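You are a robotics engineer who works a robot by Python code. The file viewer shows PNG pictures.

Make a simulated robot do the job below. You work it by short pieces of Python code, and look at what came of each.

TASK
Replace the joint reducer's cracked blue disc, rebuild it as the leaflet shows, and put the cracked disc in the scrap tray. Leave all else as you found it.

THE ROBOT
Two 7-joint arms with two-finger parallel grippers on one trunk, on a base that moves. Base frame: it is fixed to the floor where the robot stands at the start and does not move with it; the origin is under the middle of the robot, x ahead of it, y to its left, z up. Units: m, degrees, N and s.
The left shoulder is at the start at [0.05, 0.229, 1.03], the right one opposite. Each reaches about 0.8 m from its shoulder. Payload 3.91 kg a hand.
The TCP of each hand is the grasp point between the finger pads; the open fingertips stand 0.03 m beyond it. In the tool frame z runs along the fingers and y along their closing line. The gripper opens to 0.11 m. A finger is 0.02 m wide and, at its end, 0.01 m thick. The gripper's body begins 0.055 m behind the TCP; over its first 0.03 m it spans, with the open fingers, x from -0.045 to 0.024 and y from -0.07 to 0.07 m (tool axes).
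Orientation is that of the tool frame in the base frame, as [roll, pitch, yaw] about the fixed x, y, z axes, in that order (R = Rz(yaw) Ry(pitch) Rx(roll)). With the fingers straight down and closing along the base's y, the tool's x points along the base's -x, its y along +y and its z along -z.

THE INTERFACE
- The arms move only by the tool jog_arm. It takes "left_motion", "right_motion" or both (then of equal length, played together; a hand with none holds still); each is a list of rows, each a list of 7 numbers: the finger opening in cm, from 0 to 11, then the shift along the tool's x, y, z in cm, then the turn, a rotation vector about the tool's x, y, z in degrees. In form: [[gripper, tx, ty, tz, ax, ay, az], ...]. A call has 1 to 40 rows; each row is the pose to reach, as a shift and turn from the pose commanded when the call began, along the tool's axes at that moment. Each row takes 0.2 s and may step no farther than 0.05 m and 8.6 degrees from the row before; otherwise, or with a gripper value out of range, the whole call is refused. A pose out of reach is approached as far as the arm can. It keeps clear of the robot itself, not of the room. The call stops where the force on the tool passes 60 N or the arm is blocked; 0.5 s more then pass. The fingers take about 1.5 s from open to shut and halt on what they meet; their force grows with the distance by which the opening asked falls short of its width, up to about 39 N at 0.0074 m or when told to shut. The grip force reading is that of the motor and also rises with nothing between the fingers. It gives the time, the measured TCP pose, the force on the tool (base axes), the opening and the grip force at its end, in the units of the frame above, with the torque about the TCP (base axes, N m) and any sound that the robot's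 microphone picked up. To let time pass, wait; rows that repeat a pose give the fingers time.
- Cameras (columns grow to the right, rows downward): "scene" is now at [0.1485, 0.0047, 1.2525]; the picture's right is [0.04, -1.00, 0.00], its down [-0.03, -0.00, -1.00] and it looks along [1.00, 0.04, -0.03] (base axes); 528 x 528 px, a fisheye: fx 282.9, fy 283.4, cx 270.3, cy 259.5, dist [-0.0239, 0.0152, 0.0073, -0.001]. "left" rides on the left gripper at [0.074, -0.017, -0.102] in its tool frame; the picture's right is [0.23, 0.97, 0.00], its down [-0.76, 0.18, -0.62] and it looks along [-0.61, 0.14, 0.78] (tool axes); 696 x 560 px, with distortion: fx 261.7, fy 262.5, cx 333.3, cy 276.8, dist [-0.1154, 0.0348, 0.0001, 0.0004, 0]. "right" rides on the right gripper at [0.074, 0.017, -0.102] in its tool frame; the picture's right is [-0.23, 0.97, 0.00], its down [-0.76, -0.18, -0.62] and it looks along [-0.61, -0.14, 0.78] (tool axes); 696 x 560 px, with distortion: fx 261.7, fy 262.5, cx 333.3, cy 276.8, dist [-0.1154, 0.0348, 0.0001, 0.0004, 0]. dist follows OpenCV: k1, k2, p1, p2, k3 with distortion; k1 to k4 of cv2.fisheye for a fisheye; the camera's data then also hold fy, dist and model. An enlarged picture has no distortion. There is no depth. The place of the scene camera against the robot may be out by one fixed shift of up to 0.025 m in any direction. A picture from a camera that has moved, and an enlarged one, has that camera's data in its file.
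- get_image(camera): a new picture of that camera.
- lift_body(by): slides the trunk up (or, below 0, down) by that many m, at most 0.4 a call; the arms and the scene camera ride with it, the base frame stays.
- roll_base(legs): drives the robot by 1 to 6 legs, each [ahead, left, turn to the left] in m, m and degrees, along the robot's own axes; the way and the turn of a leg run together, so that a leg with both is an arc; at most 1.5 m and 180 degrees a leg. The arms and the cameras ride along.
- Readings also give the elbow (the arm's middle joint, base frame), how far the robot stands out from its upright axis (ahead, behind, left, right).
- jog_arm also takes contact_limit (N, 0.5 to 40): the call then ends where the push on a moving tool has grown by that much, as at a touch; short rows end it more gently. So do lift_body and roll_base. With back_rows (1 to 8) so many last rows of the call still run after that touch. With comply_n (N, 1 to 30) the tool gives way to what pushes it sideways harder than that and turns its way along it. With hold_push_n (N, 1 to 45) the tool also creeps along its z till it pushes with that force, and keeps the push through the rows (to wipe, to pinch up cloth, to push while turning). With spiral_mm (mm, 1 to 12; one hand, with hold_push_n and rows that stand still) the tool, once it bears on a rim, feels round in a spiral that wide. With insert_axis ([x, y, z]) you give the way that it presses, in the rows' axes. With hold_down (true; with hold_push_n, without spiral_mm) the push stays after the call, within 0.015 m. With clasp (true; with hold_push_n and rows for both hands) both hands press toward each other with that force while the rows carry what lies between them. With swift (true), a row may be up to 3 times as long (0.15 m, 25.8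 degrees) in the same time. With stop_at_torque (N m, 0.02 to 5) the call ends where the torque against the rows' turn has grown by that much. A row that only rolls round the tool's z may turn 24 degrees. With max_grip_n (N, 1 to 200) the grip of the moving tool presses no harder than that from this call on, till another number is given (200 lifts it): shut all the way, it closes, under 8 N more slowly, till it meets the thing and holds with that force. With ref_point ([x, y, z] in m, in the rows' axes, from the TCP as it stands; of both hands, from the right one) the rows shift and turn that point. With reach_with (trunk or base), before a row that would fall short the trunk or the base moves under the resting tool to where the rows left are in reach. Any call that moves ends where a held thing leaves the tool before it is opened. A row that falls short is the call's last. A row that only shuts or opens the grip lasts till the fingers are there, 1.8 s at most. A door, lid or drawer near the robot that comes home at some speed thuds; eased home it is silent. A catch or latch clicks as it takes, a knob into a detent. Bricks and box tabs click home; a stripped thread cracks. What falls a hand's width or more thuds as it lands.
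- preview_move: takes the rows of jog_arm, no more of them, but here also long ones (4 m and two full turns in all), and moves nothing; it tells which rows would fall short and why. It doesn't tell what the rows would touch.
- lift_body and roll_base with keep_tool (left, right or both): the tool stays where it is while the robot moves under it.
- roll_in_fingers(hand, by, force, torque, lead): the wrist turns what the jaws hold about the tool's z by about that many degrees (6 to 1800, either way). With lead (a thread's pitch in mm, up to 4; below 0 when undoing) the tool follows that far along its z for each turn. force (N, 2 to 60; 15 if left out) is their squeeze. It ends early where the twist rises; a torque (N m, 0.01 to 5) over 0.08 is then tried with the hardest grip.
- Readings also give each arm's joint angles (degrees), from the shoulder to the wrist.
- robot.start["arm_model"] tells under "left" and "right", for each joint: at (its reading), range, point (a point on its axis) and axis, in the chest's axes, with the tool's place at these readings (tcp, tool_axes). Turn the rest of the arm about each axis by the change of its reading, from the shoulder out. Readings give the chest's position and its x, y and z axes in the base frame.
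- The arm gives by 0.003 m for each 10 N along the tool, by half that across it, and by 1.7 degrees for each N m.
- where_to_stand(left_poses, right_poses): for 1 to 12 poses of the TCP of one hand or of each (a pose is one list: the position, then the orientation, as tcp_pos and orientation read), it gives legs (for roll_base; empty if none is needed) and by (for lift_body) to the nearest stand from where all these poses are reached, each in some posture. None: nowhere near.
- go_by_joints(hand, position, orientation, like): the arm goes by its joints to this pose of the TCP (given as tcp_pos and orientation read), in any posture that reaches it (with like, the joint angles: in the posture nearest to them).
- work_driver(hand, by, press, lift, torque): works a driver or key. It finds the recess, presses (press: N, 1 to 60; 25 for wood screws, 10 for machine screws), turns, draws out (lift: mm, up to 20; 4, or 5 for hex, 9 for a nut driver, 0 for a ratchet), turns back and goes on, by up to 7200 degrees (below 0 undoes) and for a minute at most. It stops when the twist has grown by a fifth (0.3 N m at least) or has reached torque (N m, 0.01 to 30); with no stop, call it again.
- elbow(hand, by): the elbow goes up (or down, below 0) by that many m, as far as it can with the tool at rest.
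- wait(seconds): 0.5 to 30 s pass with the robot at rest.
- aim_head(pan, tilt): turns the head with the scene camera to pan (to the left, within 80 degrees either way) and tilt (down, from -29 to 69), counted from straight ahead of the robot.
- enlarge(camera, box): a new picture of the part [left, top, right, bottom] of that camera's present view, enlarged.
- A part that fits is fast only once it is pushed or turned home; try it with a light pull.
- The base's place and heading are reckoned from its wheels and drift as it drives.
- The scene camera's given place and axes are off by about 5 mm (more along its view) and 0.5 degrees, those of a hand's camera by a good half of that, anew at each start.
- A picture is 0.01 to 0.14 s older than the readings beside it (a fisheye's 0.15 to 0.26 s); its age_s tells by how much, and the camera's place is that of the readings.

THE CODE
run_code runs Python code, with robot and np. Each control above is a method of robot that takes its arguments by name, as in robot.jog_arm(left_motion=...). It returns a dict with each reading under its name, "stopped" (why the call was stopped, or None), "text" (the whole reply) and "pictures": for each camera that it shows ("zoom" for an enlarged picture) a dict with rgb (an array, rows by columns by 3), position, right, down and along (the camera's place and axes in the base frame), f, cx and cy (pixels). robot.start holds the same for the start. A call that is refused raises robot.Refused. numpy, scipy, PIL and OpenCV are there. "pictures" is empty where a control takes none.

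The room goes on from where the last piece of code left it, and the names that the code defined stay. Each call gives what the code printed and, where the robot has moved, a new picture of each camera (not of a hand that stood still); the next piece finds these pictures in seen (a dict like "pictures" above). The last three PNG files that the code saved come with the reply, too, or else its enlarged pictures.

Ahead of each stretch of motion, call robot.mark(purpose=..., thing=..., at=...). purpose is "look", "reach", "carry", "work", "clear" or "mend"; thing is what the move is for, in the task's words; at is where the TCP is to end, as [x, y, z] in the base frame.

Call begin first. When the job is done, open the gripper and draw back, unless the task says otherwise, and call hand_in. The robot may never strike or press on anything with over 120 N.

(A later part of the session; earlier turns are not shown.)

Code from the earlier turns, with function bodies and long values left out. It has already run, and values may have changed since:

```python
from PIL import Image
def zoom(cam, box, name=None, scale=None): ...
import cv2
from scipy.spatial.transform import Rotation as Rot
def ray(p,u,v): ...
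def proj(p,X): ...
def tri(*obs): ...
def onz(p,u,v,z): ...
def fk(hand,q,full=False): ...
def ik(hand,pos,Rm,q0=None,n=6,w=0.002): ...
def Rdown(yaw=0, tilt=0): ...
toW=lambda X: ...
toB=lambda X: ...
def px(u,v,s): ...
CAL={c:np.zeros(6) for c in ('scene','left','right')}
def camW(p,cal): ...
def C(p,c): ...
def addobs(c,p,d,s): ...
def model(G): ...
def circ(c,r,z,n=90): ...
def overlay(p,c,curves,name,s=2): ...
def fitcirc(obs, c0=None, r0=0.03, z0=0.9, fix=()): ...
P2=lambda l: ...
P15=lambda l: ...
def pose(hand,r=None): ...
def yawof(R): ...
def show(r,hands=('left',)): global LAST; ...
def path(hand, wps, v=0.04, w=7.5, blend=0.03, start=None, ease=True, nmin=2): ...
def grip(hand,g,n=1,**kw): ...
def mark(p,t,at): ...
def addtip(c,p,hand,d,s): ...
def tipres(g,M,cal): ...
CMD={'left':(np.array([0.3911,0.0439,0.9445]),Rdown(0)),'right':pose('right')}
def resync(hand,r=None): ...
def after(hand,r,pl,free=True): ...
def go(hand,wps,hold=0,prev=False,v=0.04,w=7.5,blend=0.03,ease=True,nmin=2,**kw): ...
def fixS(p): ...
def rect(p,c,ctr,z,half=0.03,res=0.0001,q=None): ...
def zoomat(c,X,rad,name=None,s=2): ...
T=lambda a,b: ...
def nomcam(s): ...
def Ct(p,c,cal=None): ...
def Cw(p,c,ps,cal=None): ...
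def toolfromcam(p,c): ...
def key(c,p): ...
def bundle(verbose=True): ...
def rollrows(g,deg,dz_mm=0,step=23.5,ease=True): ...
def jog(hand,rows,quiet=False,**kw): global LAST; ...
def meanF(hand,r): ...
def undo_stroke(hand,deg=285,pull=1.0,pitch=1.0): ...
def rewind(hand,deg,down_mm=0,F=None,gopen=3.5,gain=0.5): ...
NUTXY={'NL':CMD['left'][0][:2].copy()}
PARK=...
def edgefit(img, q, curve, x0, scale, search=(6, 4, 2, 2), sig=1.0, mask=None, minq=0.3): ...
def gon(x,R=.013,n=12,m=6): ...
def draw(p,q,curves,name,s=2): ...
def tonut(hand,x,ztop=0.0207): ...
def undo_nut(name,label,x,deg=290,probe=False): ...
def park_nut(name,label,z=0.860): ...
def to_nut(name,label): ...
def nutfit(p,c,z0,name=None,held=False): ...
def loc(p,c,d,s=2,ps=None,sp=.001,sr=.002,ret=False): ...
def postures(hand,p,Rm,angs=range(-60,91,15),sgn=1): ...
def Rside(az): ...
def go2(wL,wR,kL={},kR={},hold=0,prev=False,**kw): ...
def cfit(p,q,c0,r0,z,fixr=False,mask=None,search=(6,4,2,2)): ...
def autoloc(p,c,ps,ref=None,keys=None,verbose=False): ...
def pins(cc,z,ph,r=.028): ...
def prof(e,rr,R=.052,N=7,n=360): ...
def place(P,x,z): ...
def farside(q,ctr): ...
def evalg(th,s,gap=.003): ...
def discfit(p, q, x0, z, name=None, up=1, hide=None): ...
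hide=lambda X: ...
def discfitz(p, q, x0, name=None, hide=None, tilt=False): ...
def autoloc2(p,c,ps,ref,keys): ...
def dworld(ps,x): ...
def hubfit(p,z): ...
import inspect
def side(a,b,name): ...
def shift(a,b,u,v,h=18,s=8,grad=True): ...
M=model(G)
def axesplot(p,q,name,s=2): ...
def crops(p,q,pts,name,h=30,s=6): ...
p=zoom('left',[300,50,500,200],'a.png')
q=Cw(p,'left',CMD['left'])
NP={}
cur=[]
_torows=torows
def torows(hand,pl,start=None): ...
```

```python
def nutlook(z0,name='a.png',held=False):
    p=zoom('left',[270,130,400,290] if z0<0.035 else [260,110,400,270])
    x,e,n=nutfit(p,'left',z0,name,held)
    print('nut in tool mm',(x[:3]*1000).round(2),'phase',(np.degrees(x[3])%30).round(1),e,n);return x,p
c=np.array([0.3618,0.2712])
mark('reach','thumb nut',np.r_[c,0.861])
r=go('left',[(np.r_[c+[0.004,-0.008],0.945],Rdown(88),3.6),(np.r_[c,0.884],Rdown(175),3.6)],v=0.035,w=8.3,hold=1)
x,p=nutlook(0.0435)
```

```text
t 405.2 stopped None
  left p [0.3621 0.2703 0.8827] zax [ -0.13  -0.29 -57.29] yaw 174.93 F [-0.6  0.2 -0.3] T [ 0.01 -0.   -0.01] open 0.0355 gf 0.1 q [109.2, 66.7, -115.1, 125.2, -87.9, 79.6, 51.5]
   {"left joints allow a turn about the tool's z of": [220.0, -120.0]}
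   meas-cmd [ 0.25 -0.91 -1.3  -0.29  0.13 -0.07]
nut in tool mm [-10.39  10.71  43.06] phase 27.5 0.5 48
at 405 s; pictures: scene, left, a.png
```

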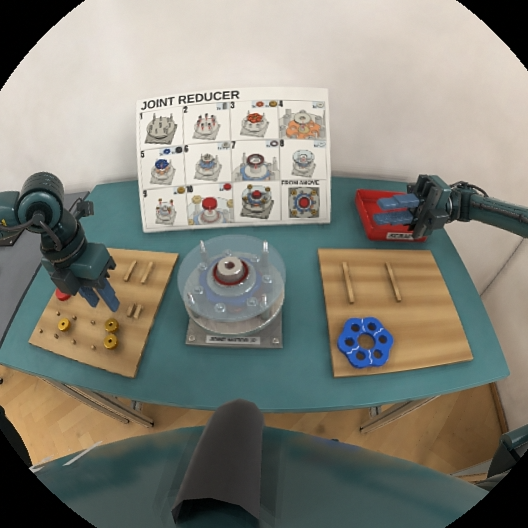

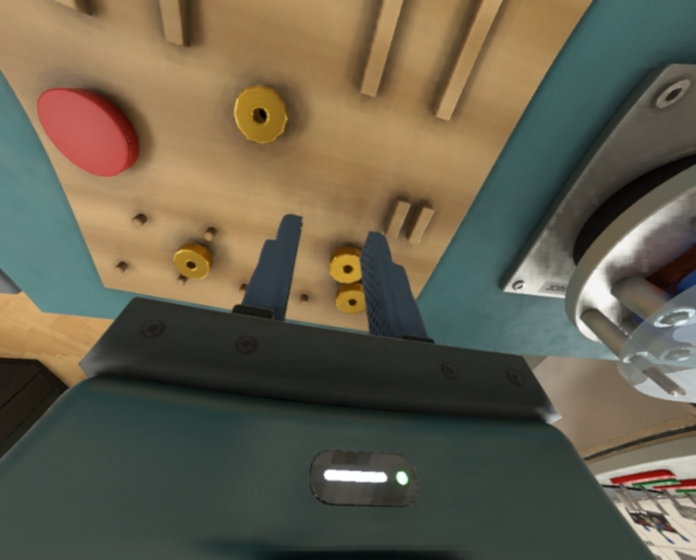

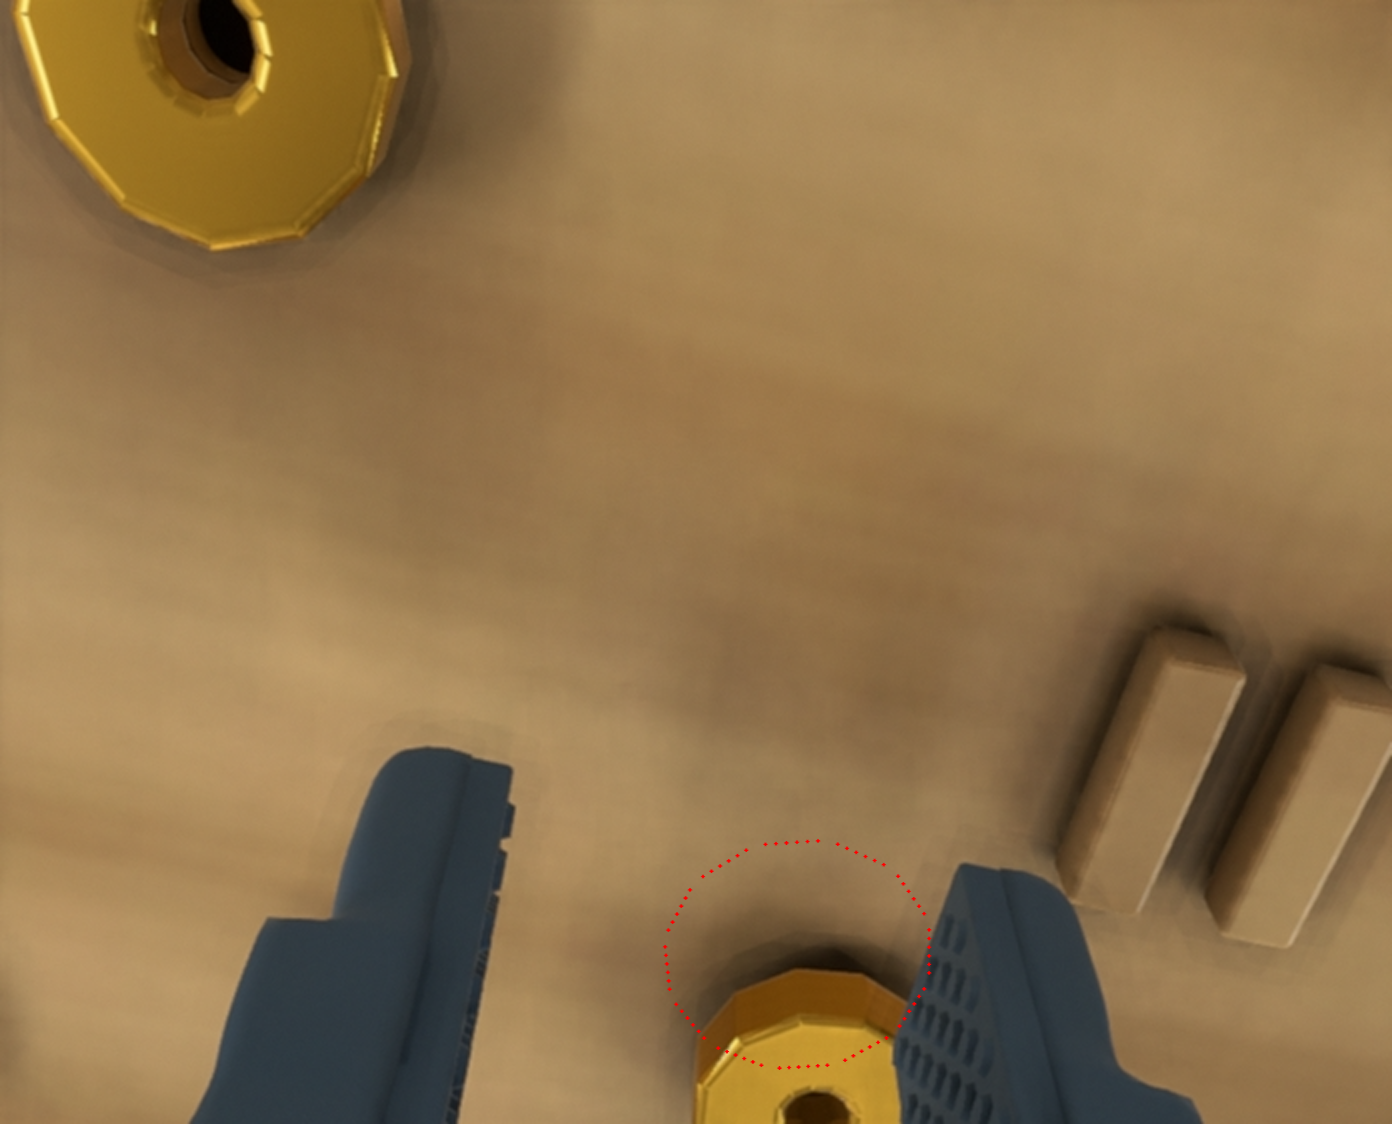

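```python
print(r['text'])
p=zoom('left',[200,50,330,180],'a.png')
ps=zoom('scene',[20,230,190,400],'b.png',2)
q=Cw(p,'left',CMD['left'])
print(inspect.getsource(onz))
pf=seen['left'];qf=Cw(pf,'left',CMD['left'])
for uv in [(261,114),(346,268),(349,299),(192,261),(88,130)]:
    print(uv,onz(qf,uv,0.8405))
```

```text
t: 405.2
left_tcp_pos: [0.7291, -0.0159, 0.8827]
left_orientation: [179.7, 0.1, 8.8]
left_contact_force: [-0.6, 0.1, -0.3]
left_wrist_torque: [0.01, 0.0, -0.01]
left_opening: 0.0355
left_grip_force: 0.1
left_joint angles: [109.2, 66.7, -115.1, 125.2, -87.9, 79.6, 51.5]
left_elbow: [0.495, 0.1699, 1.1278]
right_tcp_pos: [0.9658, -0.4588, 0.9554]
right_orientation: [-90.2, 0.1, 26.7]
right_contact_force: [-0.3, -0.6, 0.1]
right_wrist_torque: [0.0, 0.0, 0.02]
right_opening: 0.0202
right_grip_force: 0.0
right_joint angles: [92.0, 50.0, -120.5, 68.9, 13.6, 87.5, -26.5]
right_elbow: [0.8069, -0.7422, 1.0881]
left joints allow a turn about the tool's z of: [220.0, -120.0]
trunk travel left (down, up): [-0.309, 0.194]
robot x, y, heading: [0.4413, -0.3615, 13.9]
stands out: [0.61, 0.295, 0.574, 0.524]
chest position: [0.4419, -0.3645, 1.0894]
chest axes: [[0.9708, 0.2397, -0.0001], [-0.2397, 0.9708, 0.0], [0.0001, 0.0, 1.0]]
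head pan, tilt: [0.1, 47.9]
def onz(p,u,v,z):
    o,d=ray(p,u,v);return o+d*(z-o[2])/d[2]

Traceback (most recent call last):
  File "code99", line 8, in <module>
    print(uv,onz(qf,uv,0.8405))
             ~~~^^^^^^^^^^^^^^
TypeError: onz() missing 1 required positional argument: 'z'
at 405 s; pictures: a.png, b.png
```

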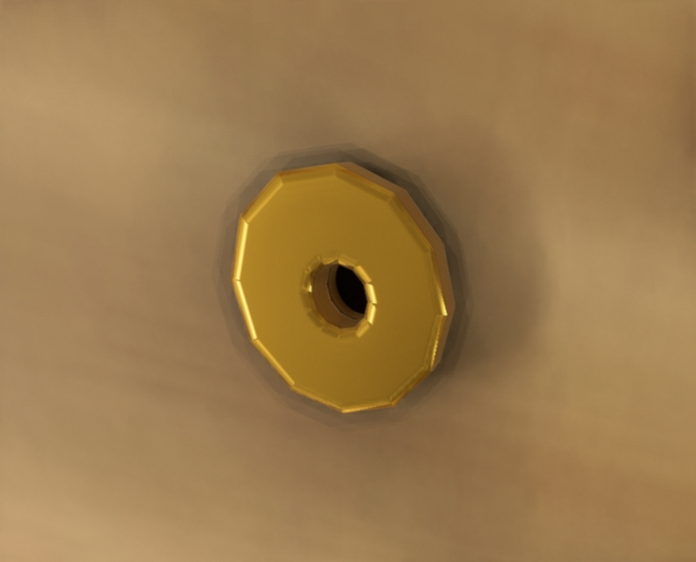

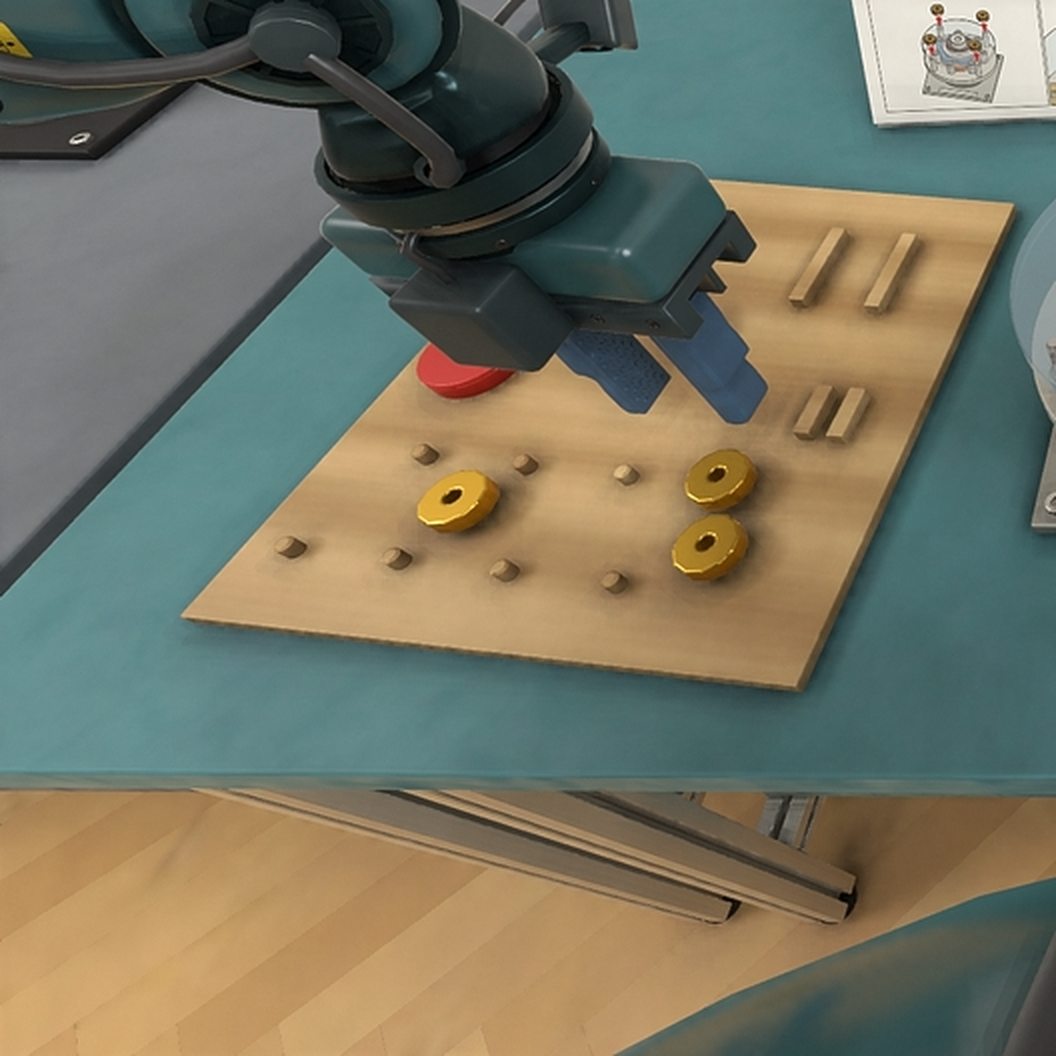

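```python
for uv in [(261,114),(346,268),(349,299),(192,261),(88,130)]:
    print(uv,onz(qf,*uv,0.8405).round(4))
c0=onz(q,341,291,0.8405);best=None
for ph in np.radians(np.arange(0,30,4)):
    r_=edgefit(p['rgb'],q,gon,[*c0,ph],[.001,.001,.001,.05],search=(10,6,3,2,2))
    sc=r_[1]/r_[2]**2
    if best is None or sc<best[0]: best=(sc,r_)
x=best[1][0];print(x[:3].round(4),np.degrees(x[3])%30,best[1][1:]);draw(p,q,[gon(x)],'a.png')
Image.fromarray(rect(pf,'left',(0.40,0.31),0.835,0.11,0.0003,qf)).save('b.png')
```

```text
(261, 114) [0.4185 0.3143 0.8405]
(346, 268) [0.3324 0.2575 0.8405]
(349, 299) [0.3041 0.2501 0.8405]
(192, 261) [0.3235 0.3637 0.8405]
(88, 130) [0.4016 0.4049 0.8405]
[0.4188 0.313  0.8441] 0.5478967229013243 (0.25, 48)
at 405 s; pictures: a.png, b.png
```

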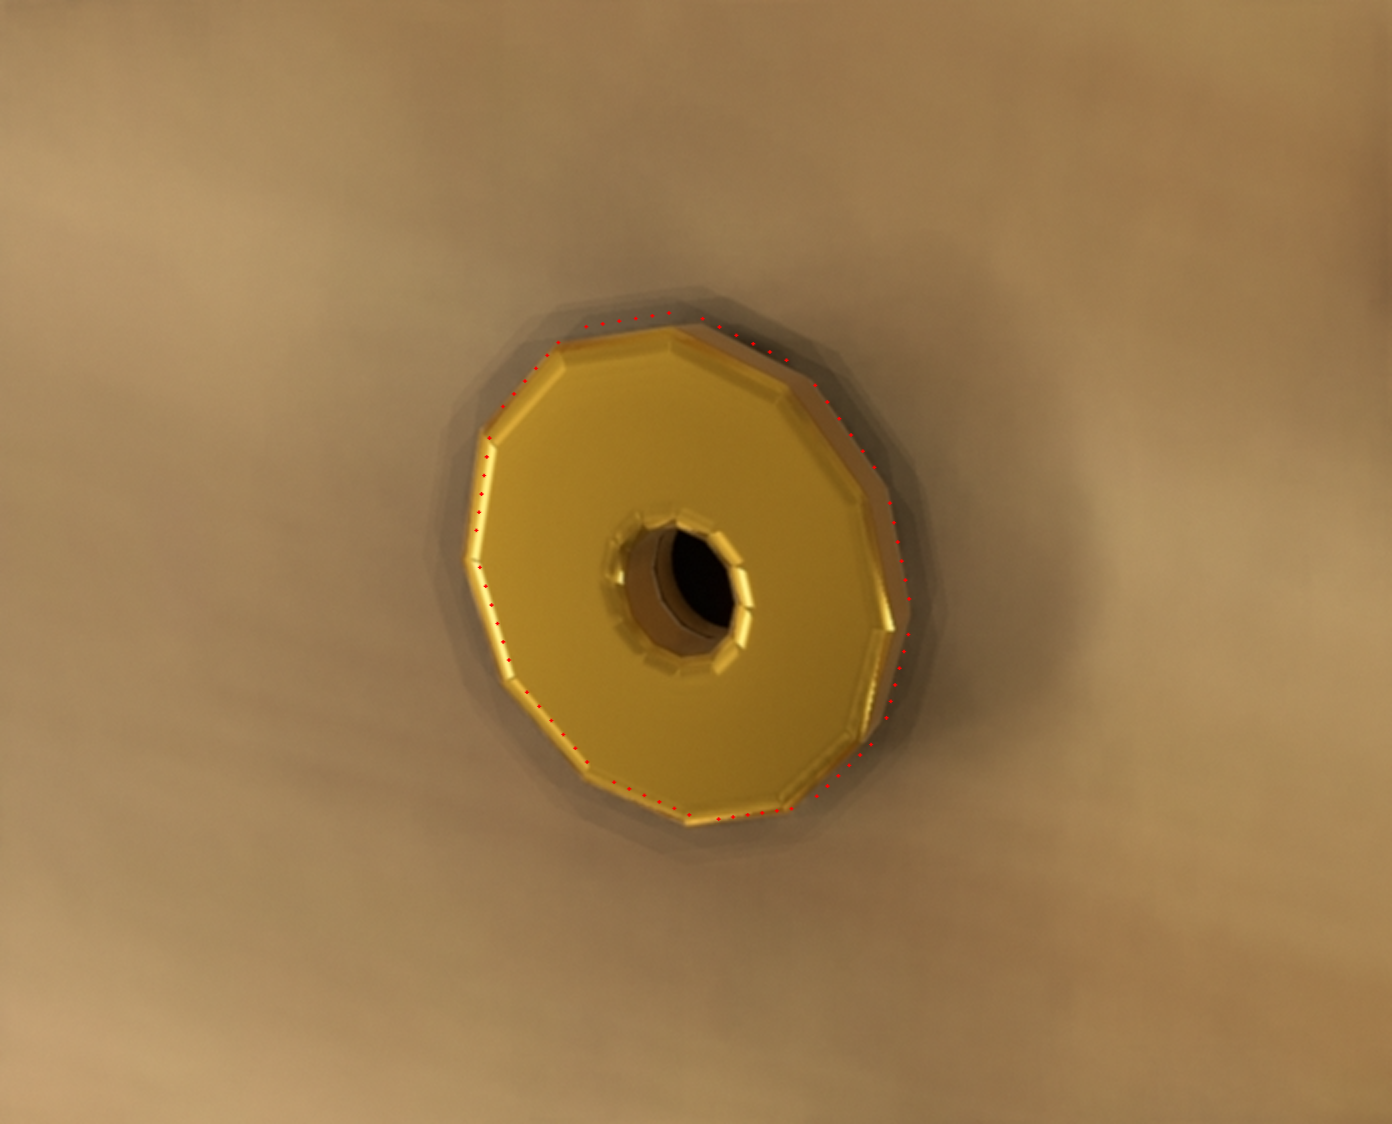

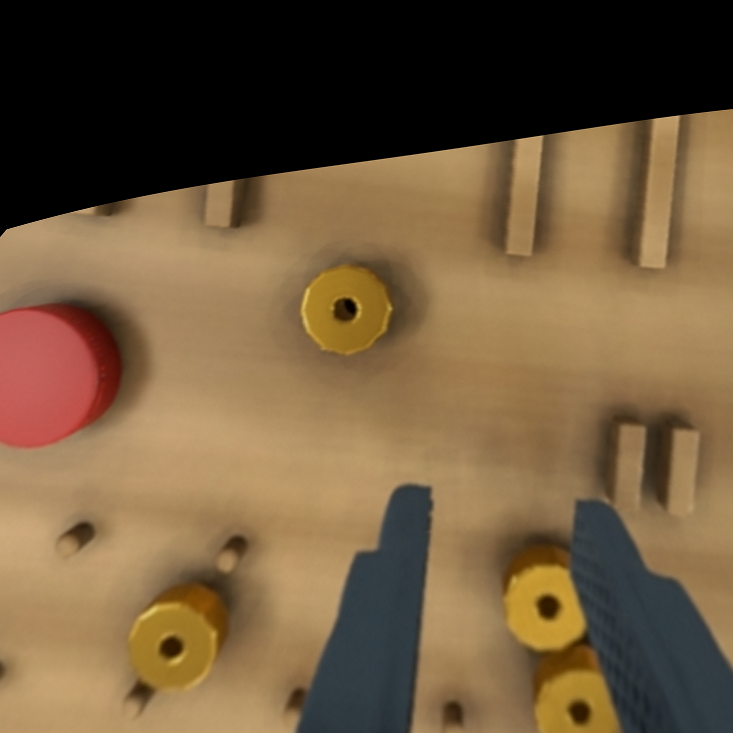

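```python
c=np.array([0.4183,0.3145])
mark('reach','thumb nut',np.r_[c,0.861])
r=go('left',[(np.r_[c,0.884],Rdown(195),3.6)],v=0.025,w=7,hold=1)
x,p=nutlook(0.0435)
```

```text
t 406.8 stopped None
  left p [0.4181 0.3138 0.8842] zax [  0.1    0.03 -57.3 ] yaw -165.27 F [-0.3 -0.4 -0.1] T [0.   0.01 0.  ] open 0.0355 gf 0.0 q [109.0, 65.2, -116.1, 111.1, -85.8, 78.9, 58.4]
   {"left joints allow a turn about the tool's z of": [230.0, -110.0]}
   meas-cmd [-0.18 -0.68  0.2   0.03 -0.1  -0.27]
nut in tool mm [-0.59  1.53 43.03] phase 14.7 0.26 59
at 407 s; pictures: scene, left, a.png
```

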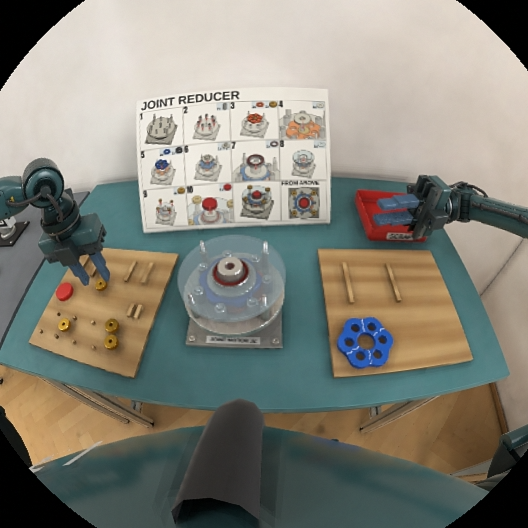

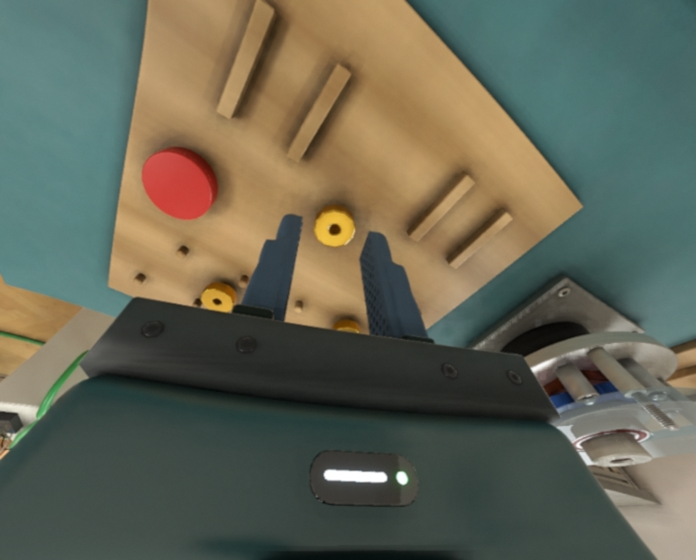

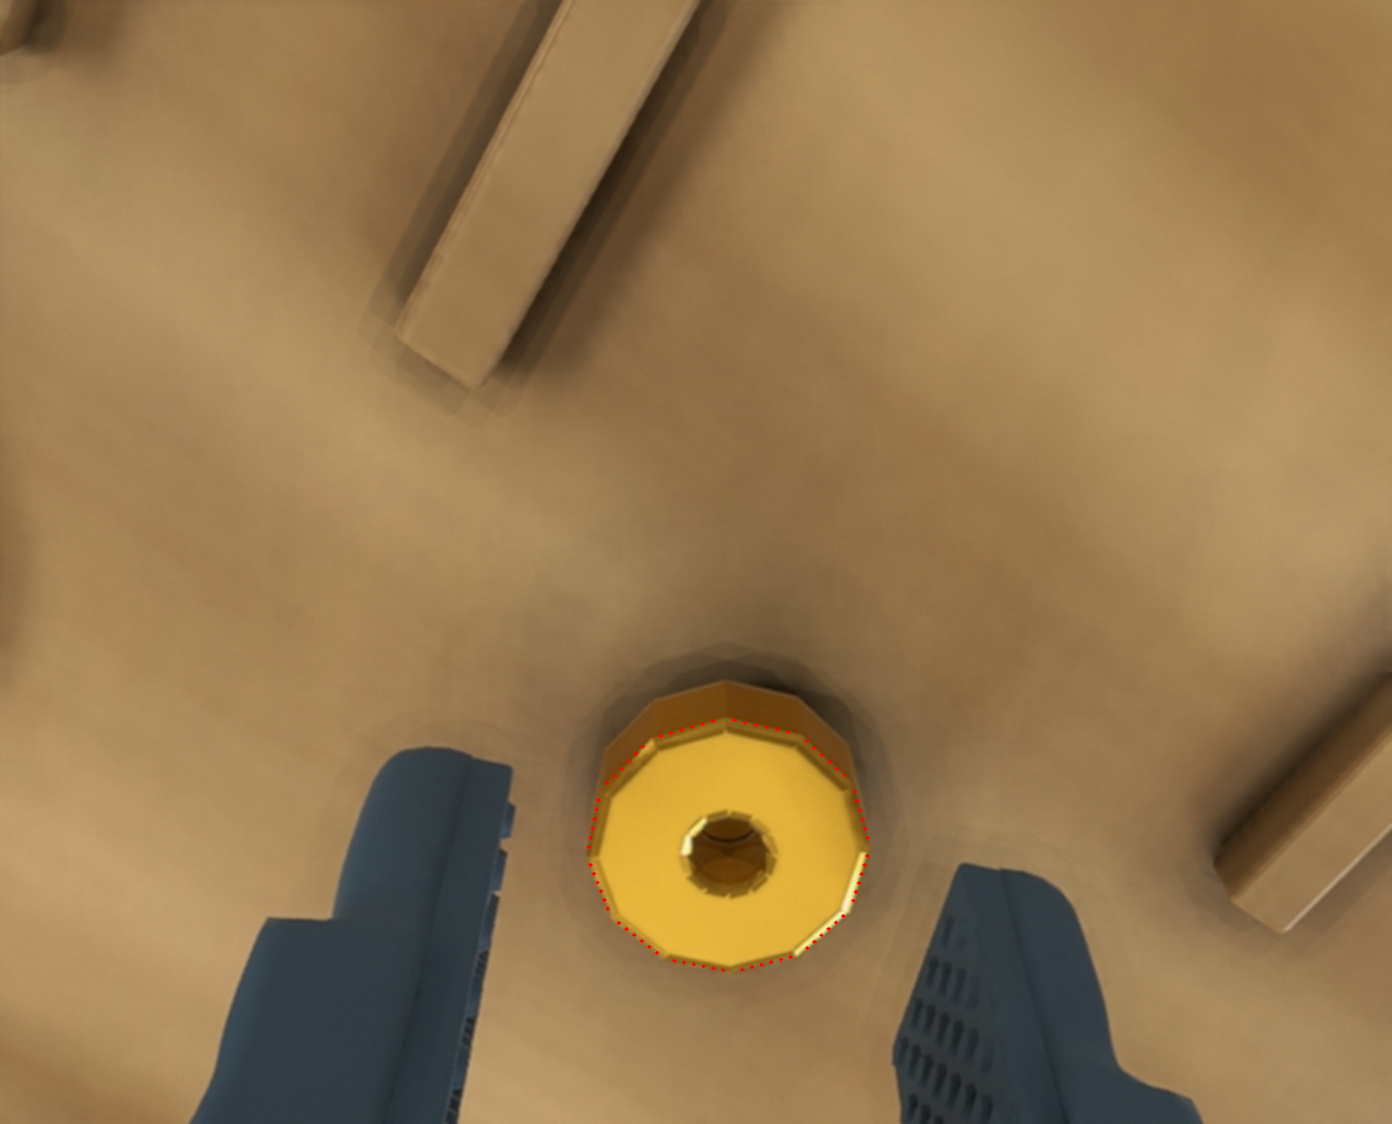

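```python
def atz(x,z):
    o=np.array([0.074,-0.017,-0.102]);return o+(x[:3]-o)*(z-o[2])/(x[2]-o[2])
def picknut(x,zg=0.8612):
    p0,R0=CMD['left'];zz=0.5*(x[2]+p0[2]-0.8405);t=atz(x,zz)
    d=R0@np.r_[t[:2],0];tgt=np.r_[(p0+d)[:2],zg]
    dph=(np.degrees(x[3])%30)-15
    R1=R0@Rot.from_euler('z',dph if abs(dph)>1.5 else 0,degrees=True).as_matrix()
    mark('reach','thumb nut',tgt)
    r=go('left',[(np.r_[tgt[:2],0.874],R1,3.6),(tgt,R1,3.6)],v=0.009,blend=0.004)
    r=jog('left',[[0,0,0,0,0,0,0]]*2,max_grip_n=28)
    return nutlook(0.0207,held=True)
x,p=picknut(x)
```

```text
t 408.1 stopped None
  left p [0.4179 0.3112 0.859 ] zax [  0.1    0.03 -57.3 ] yaw -165.27 F [ 1.  -1.2 -0.5] T [0.01 0.02 0.01] open 0.0355 gf 0.1 q [106.0, 64.6, -116.9, 110.8, -88.0, 75.9, 59.1]
   {"left joints allow a turn about the tool's z of": [230.0, -110.0]}
   meas-cmd [-0.13 -1.61 -2.2   0.03 -0.1  -0.27]
t 409.3 stopped None
  left p [0.418  0.3111 0.859 ] zax [  0.1    0.03 -57.3 ] yaw -165.37 F [-0.1 -0.3 -0.1] T [-0.03  0.01 -0.02] open 0.0243 gf 26.0 q [106.0, 64.6, -116.9, 110.8, -88.0, 75.9, 59.0]
   {'left_mean force': [0.16, -0.07, 0.29], 'right_mean force': [-0.16, -0.27, -0.05], "left joints allow a turn about the tool's z of": [230.0, -110.0]}
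   meas-cmd [-0.06 -1.73 -2.2   0.03 -0.1  -0.37]
nut in tool mm [-0.47  0.16 20.02] phase 15.3 0.16 34
at 409 s; pictures: scene, left, a.png
```

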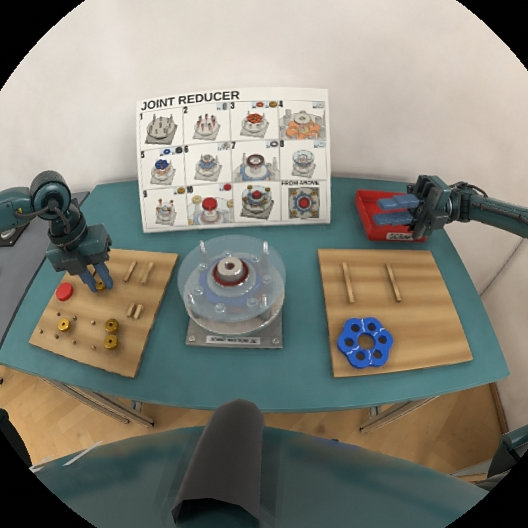

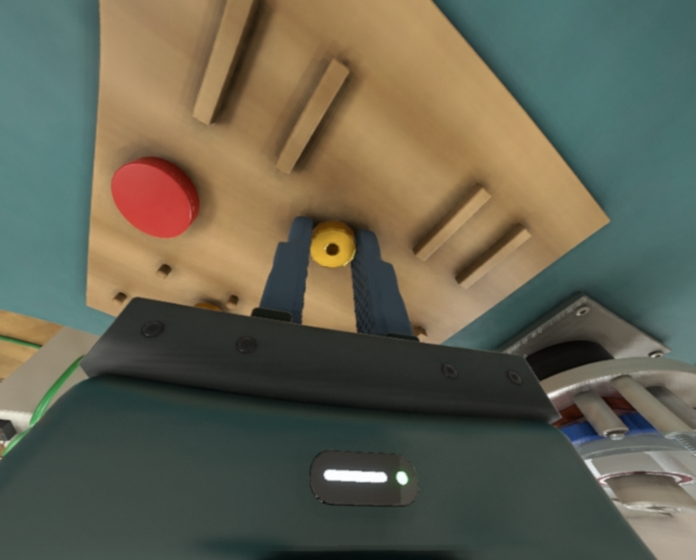

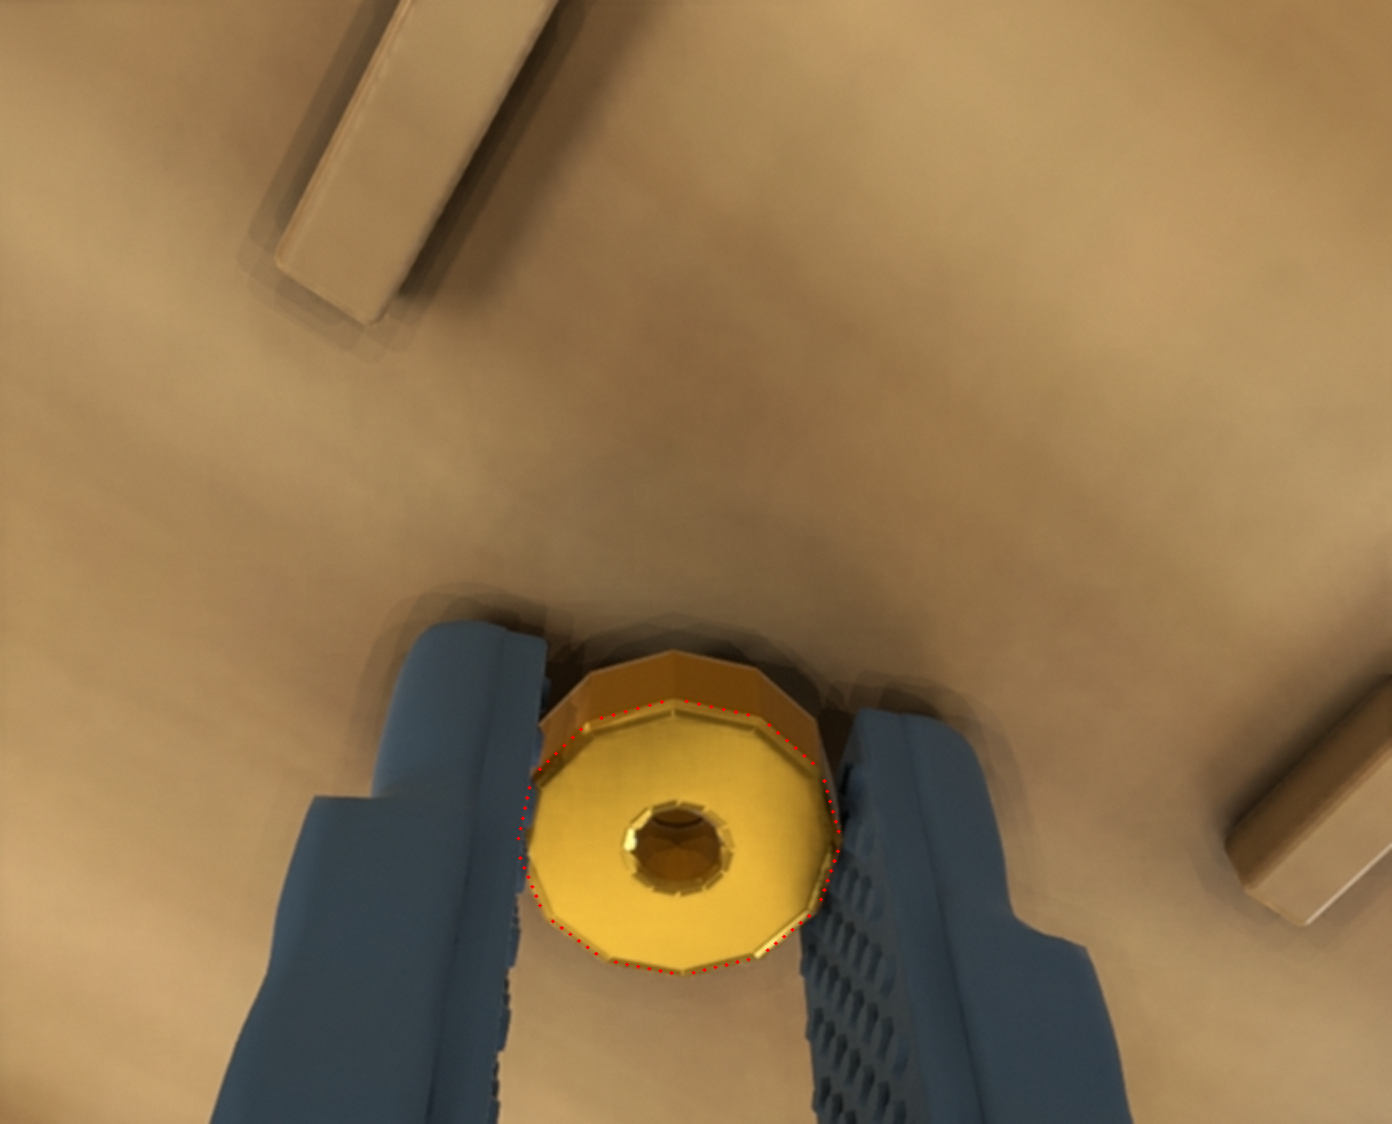

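```python
YS=262
def carrynut(k,x,zh=0.9665):
    R1=Rdown(YS);p0,R0=CMD['left'];y0=yawof(R0)%360
    t=np.r_[NUTXY[k],zh]-R1@np.r_[x[:2],0]
    mark('carry','thumb nut',np.r_[t[:2],0.954])
    mid=p0[:2]+(t[:2]-p0[:2])*0.25
    return go('left',[(np.r_[p0[:2],0.885],R0,0),(np.r_[mid,0.985],Rdown(y0+(YS-y0)*0.35),0),(np.r_[t[:2],0.985],Rdown(YS-3),0),(t,R1,0)],v=0.035,w=8,blend=0.02,hold=1)
def sideviews(k,z=0.932,rad=0.022):
    X=np.r_[M[k][:2],z]
    a=zoomat('scene',X,rad);b=zoomat('right',X,rad);return a,b
r=carrynut('NL',x)
a,b=sideviews('NL')
Image.fromarray(cv2.resize(a['rgb'],None,fx=2,fy=2,interpolation=cv2.INTER_CUBIC)).save('b.png');Image.fromarray(cv2.resize(b['rgb'],None,fx=2,fy=2,interpolation=cv2.INTER_CUBIC)).save('c.png')
x,p=nutlook(0.0207,held=True)
```

```text
t 412.4 stopped None
  left p [0.3407 0.094  0.9658] zax [  0.21   0.07 -57.3 ] yaw -97.97 F [-0.1  0.3 -0.3] T [-0.03  0.02 -0.01] open 0.0243 gf 25.5 q [121.8, 32.6, -109.9, 122.8, -68.2, 75.0, 164.6]
   {"left joints allow a turn about the tool's z of": [340.0, -40.0]}
   meas-cmd [-0.19 -0.82 -0.7   0.07 -0.21  0.03]
nut in tool mm [-1.73  1.04 22.27] phase 14.6 0.42 43
at 412 s; pictures: scene, left, b.png, c.png, a.png
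```

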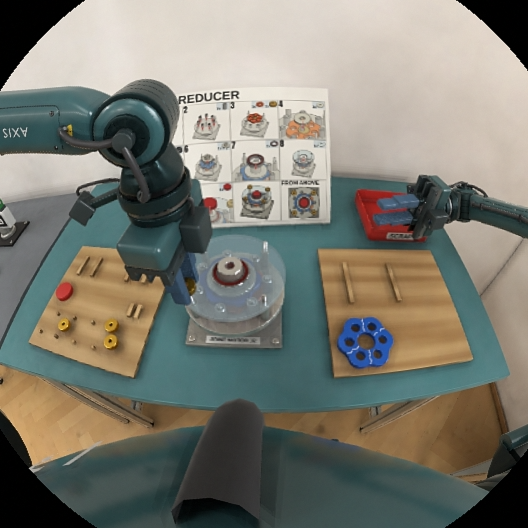

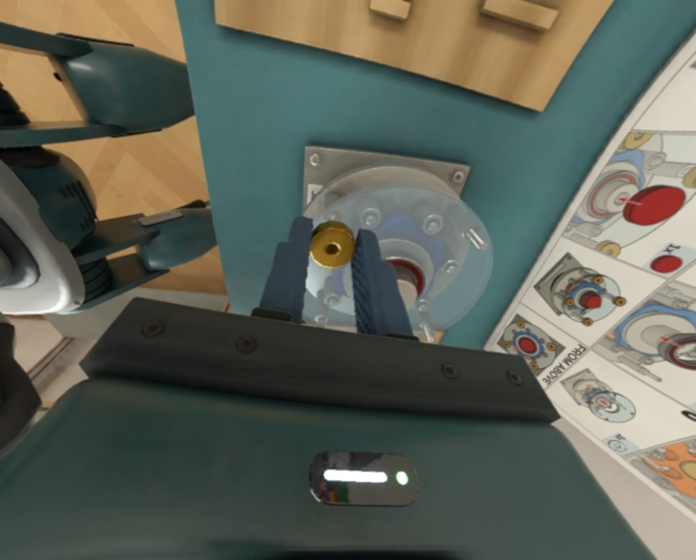

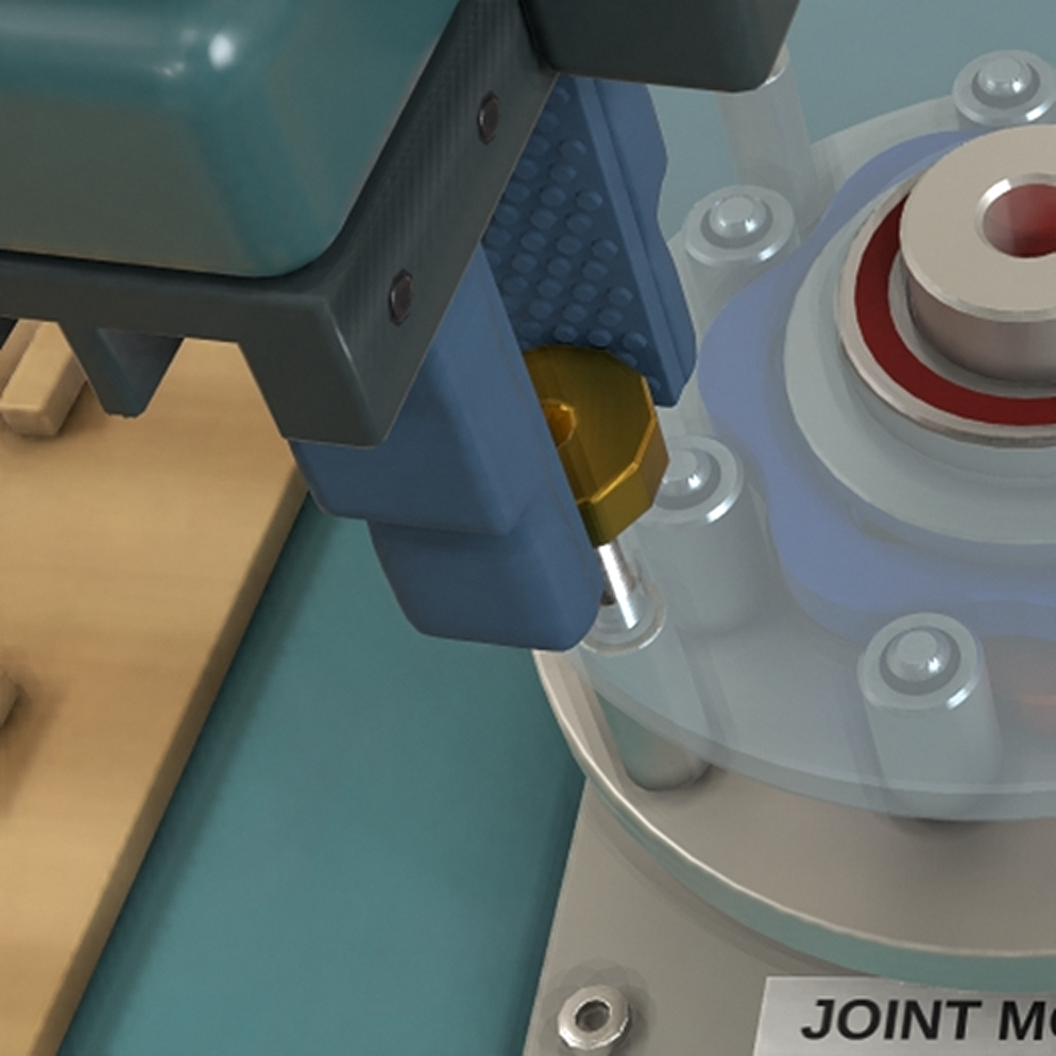

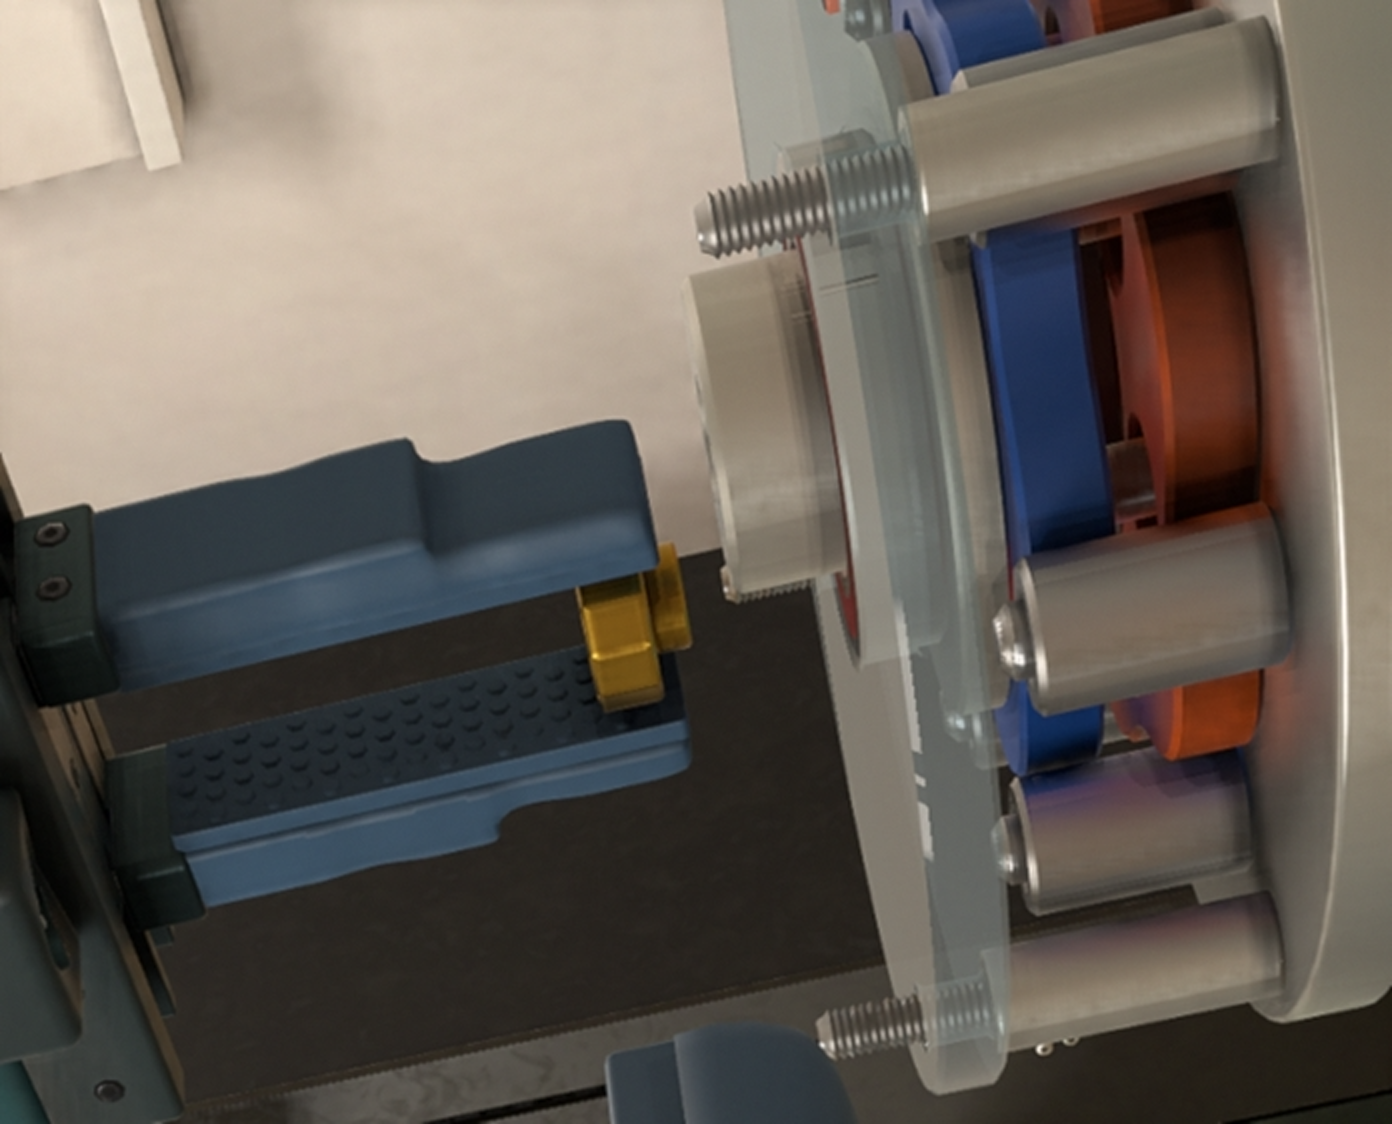

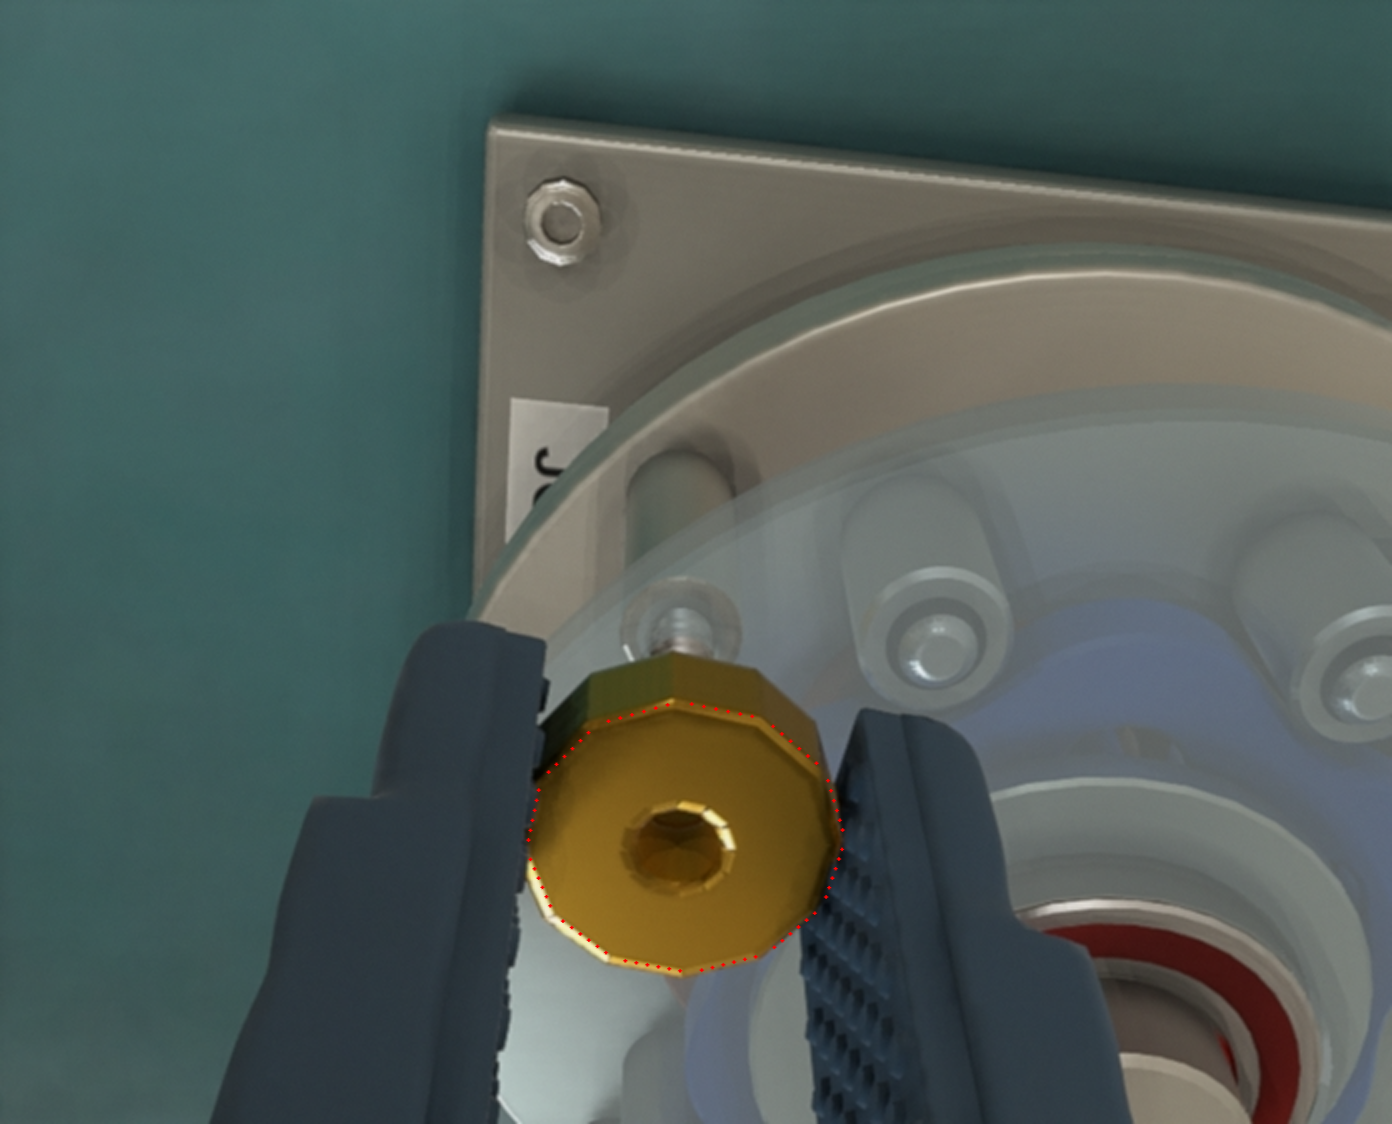

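```python
def overlay(p,q,k,ztop,name,ph,s=2,crop=260):
    X=M[k]
    cur=[circ(X,0.0025,0.9267,25),circ(X,0.006,0.9085,49),gon([X[0],X[1],ztop,ph]),circ(X,0.0035,ztop,25),circ(X,0.008,ztop-0.0135,49)]
    im=cv2.resize(p['rgb'],None,fx=s,fy=s,interpolation=cv2.INTER_CUBIC)
    for c_,col in zip(cur,[(255,0,0),(0,255,0),(255,0,255),(255,0,255),(0,255,255)]):
        for u,v in proj(q,c_): cv2.circle(im,(int(round((u+.5)*s-.5)),int(round((v+.5)*s-.5))),1,col,-1)
    u,v=(proj(q,np.r_[X[:2],0.93])[0]*s).astype(int);im=im[max(0,v-crop):v+crop,max(0,u-crop):u+crop]
    Image.fromarray(cv2.resize(im,None,fx=2,fy=2,interpolation=cv2.INTER_CUBIC)).save(name)
ph=np.radians(YS+15)
overlay(a,camW(a,CAL['scene']),'NL',0.9458,'b.png',ph)
overlay(b,Cw(b,'right',CMD['right']),'NL',0.9458,'c.png',ph)
overlay(p,Cw(p,'left',CMD['left']),'NL',0.9458,'a.png',ph)
```

```text
at 412 s; pictures: b.png, c.png, a.png
```

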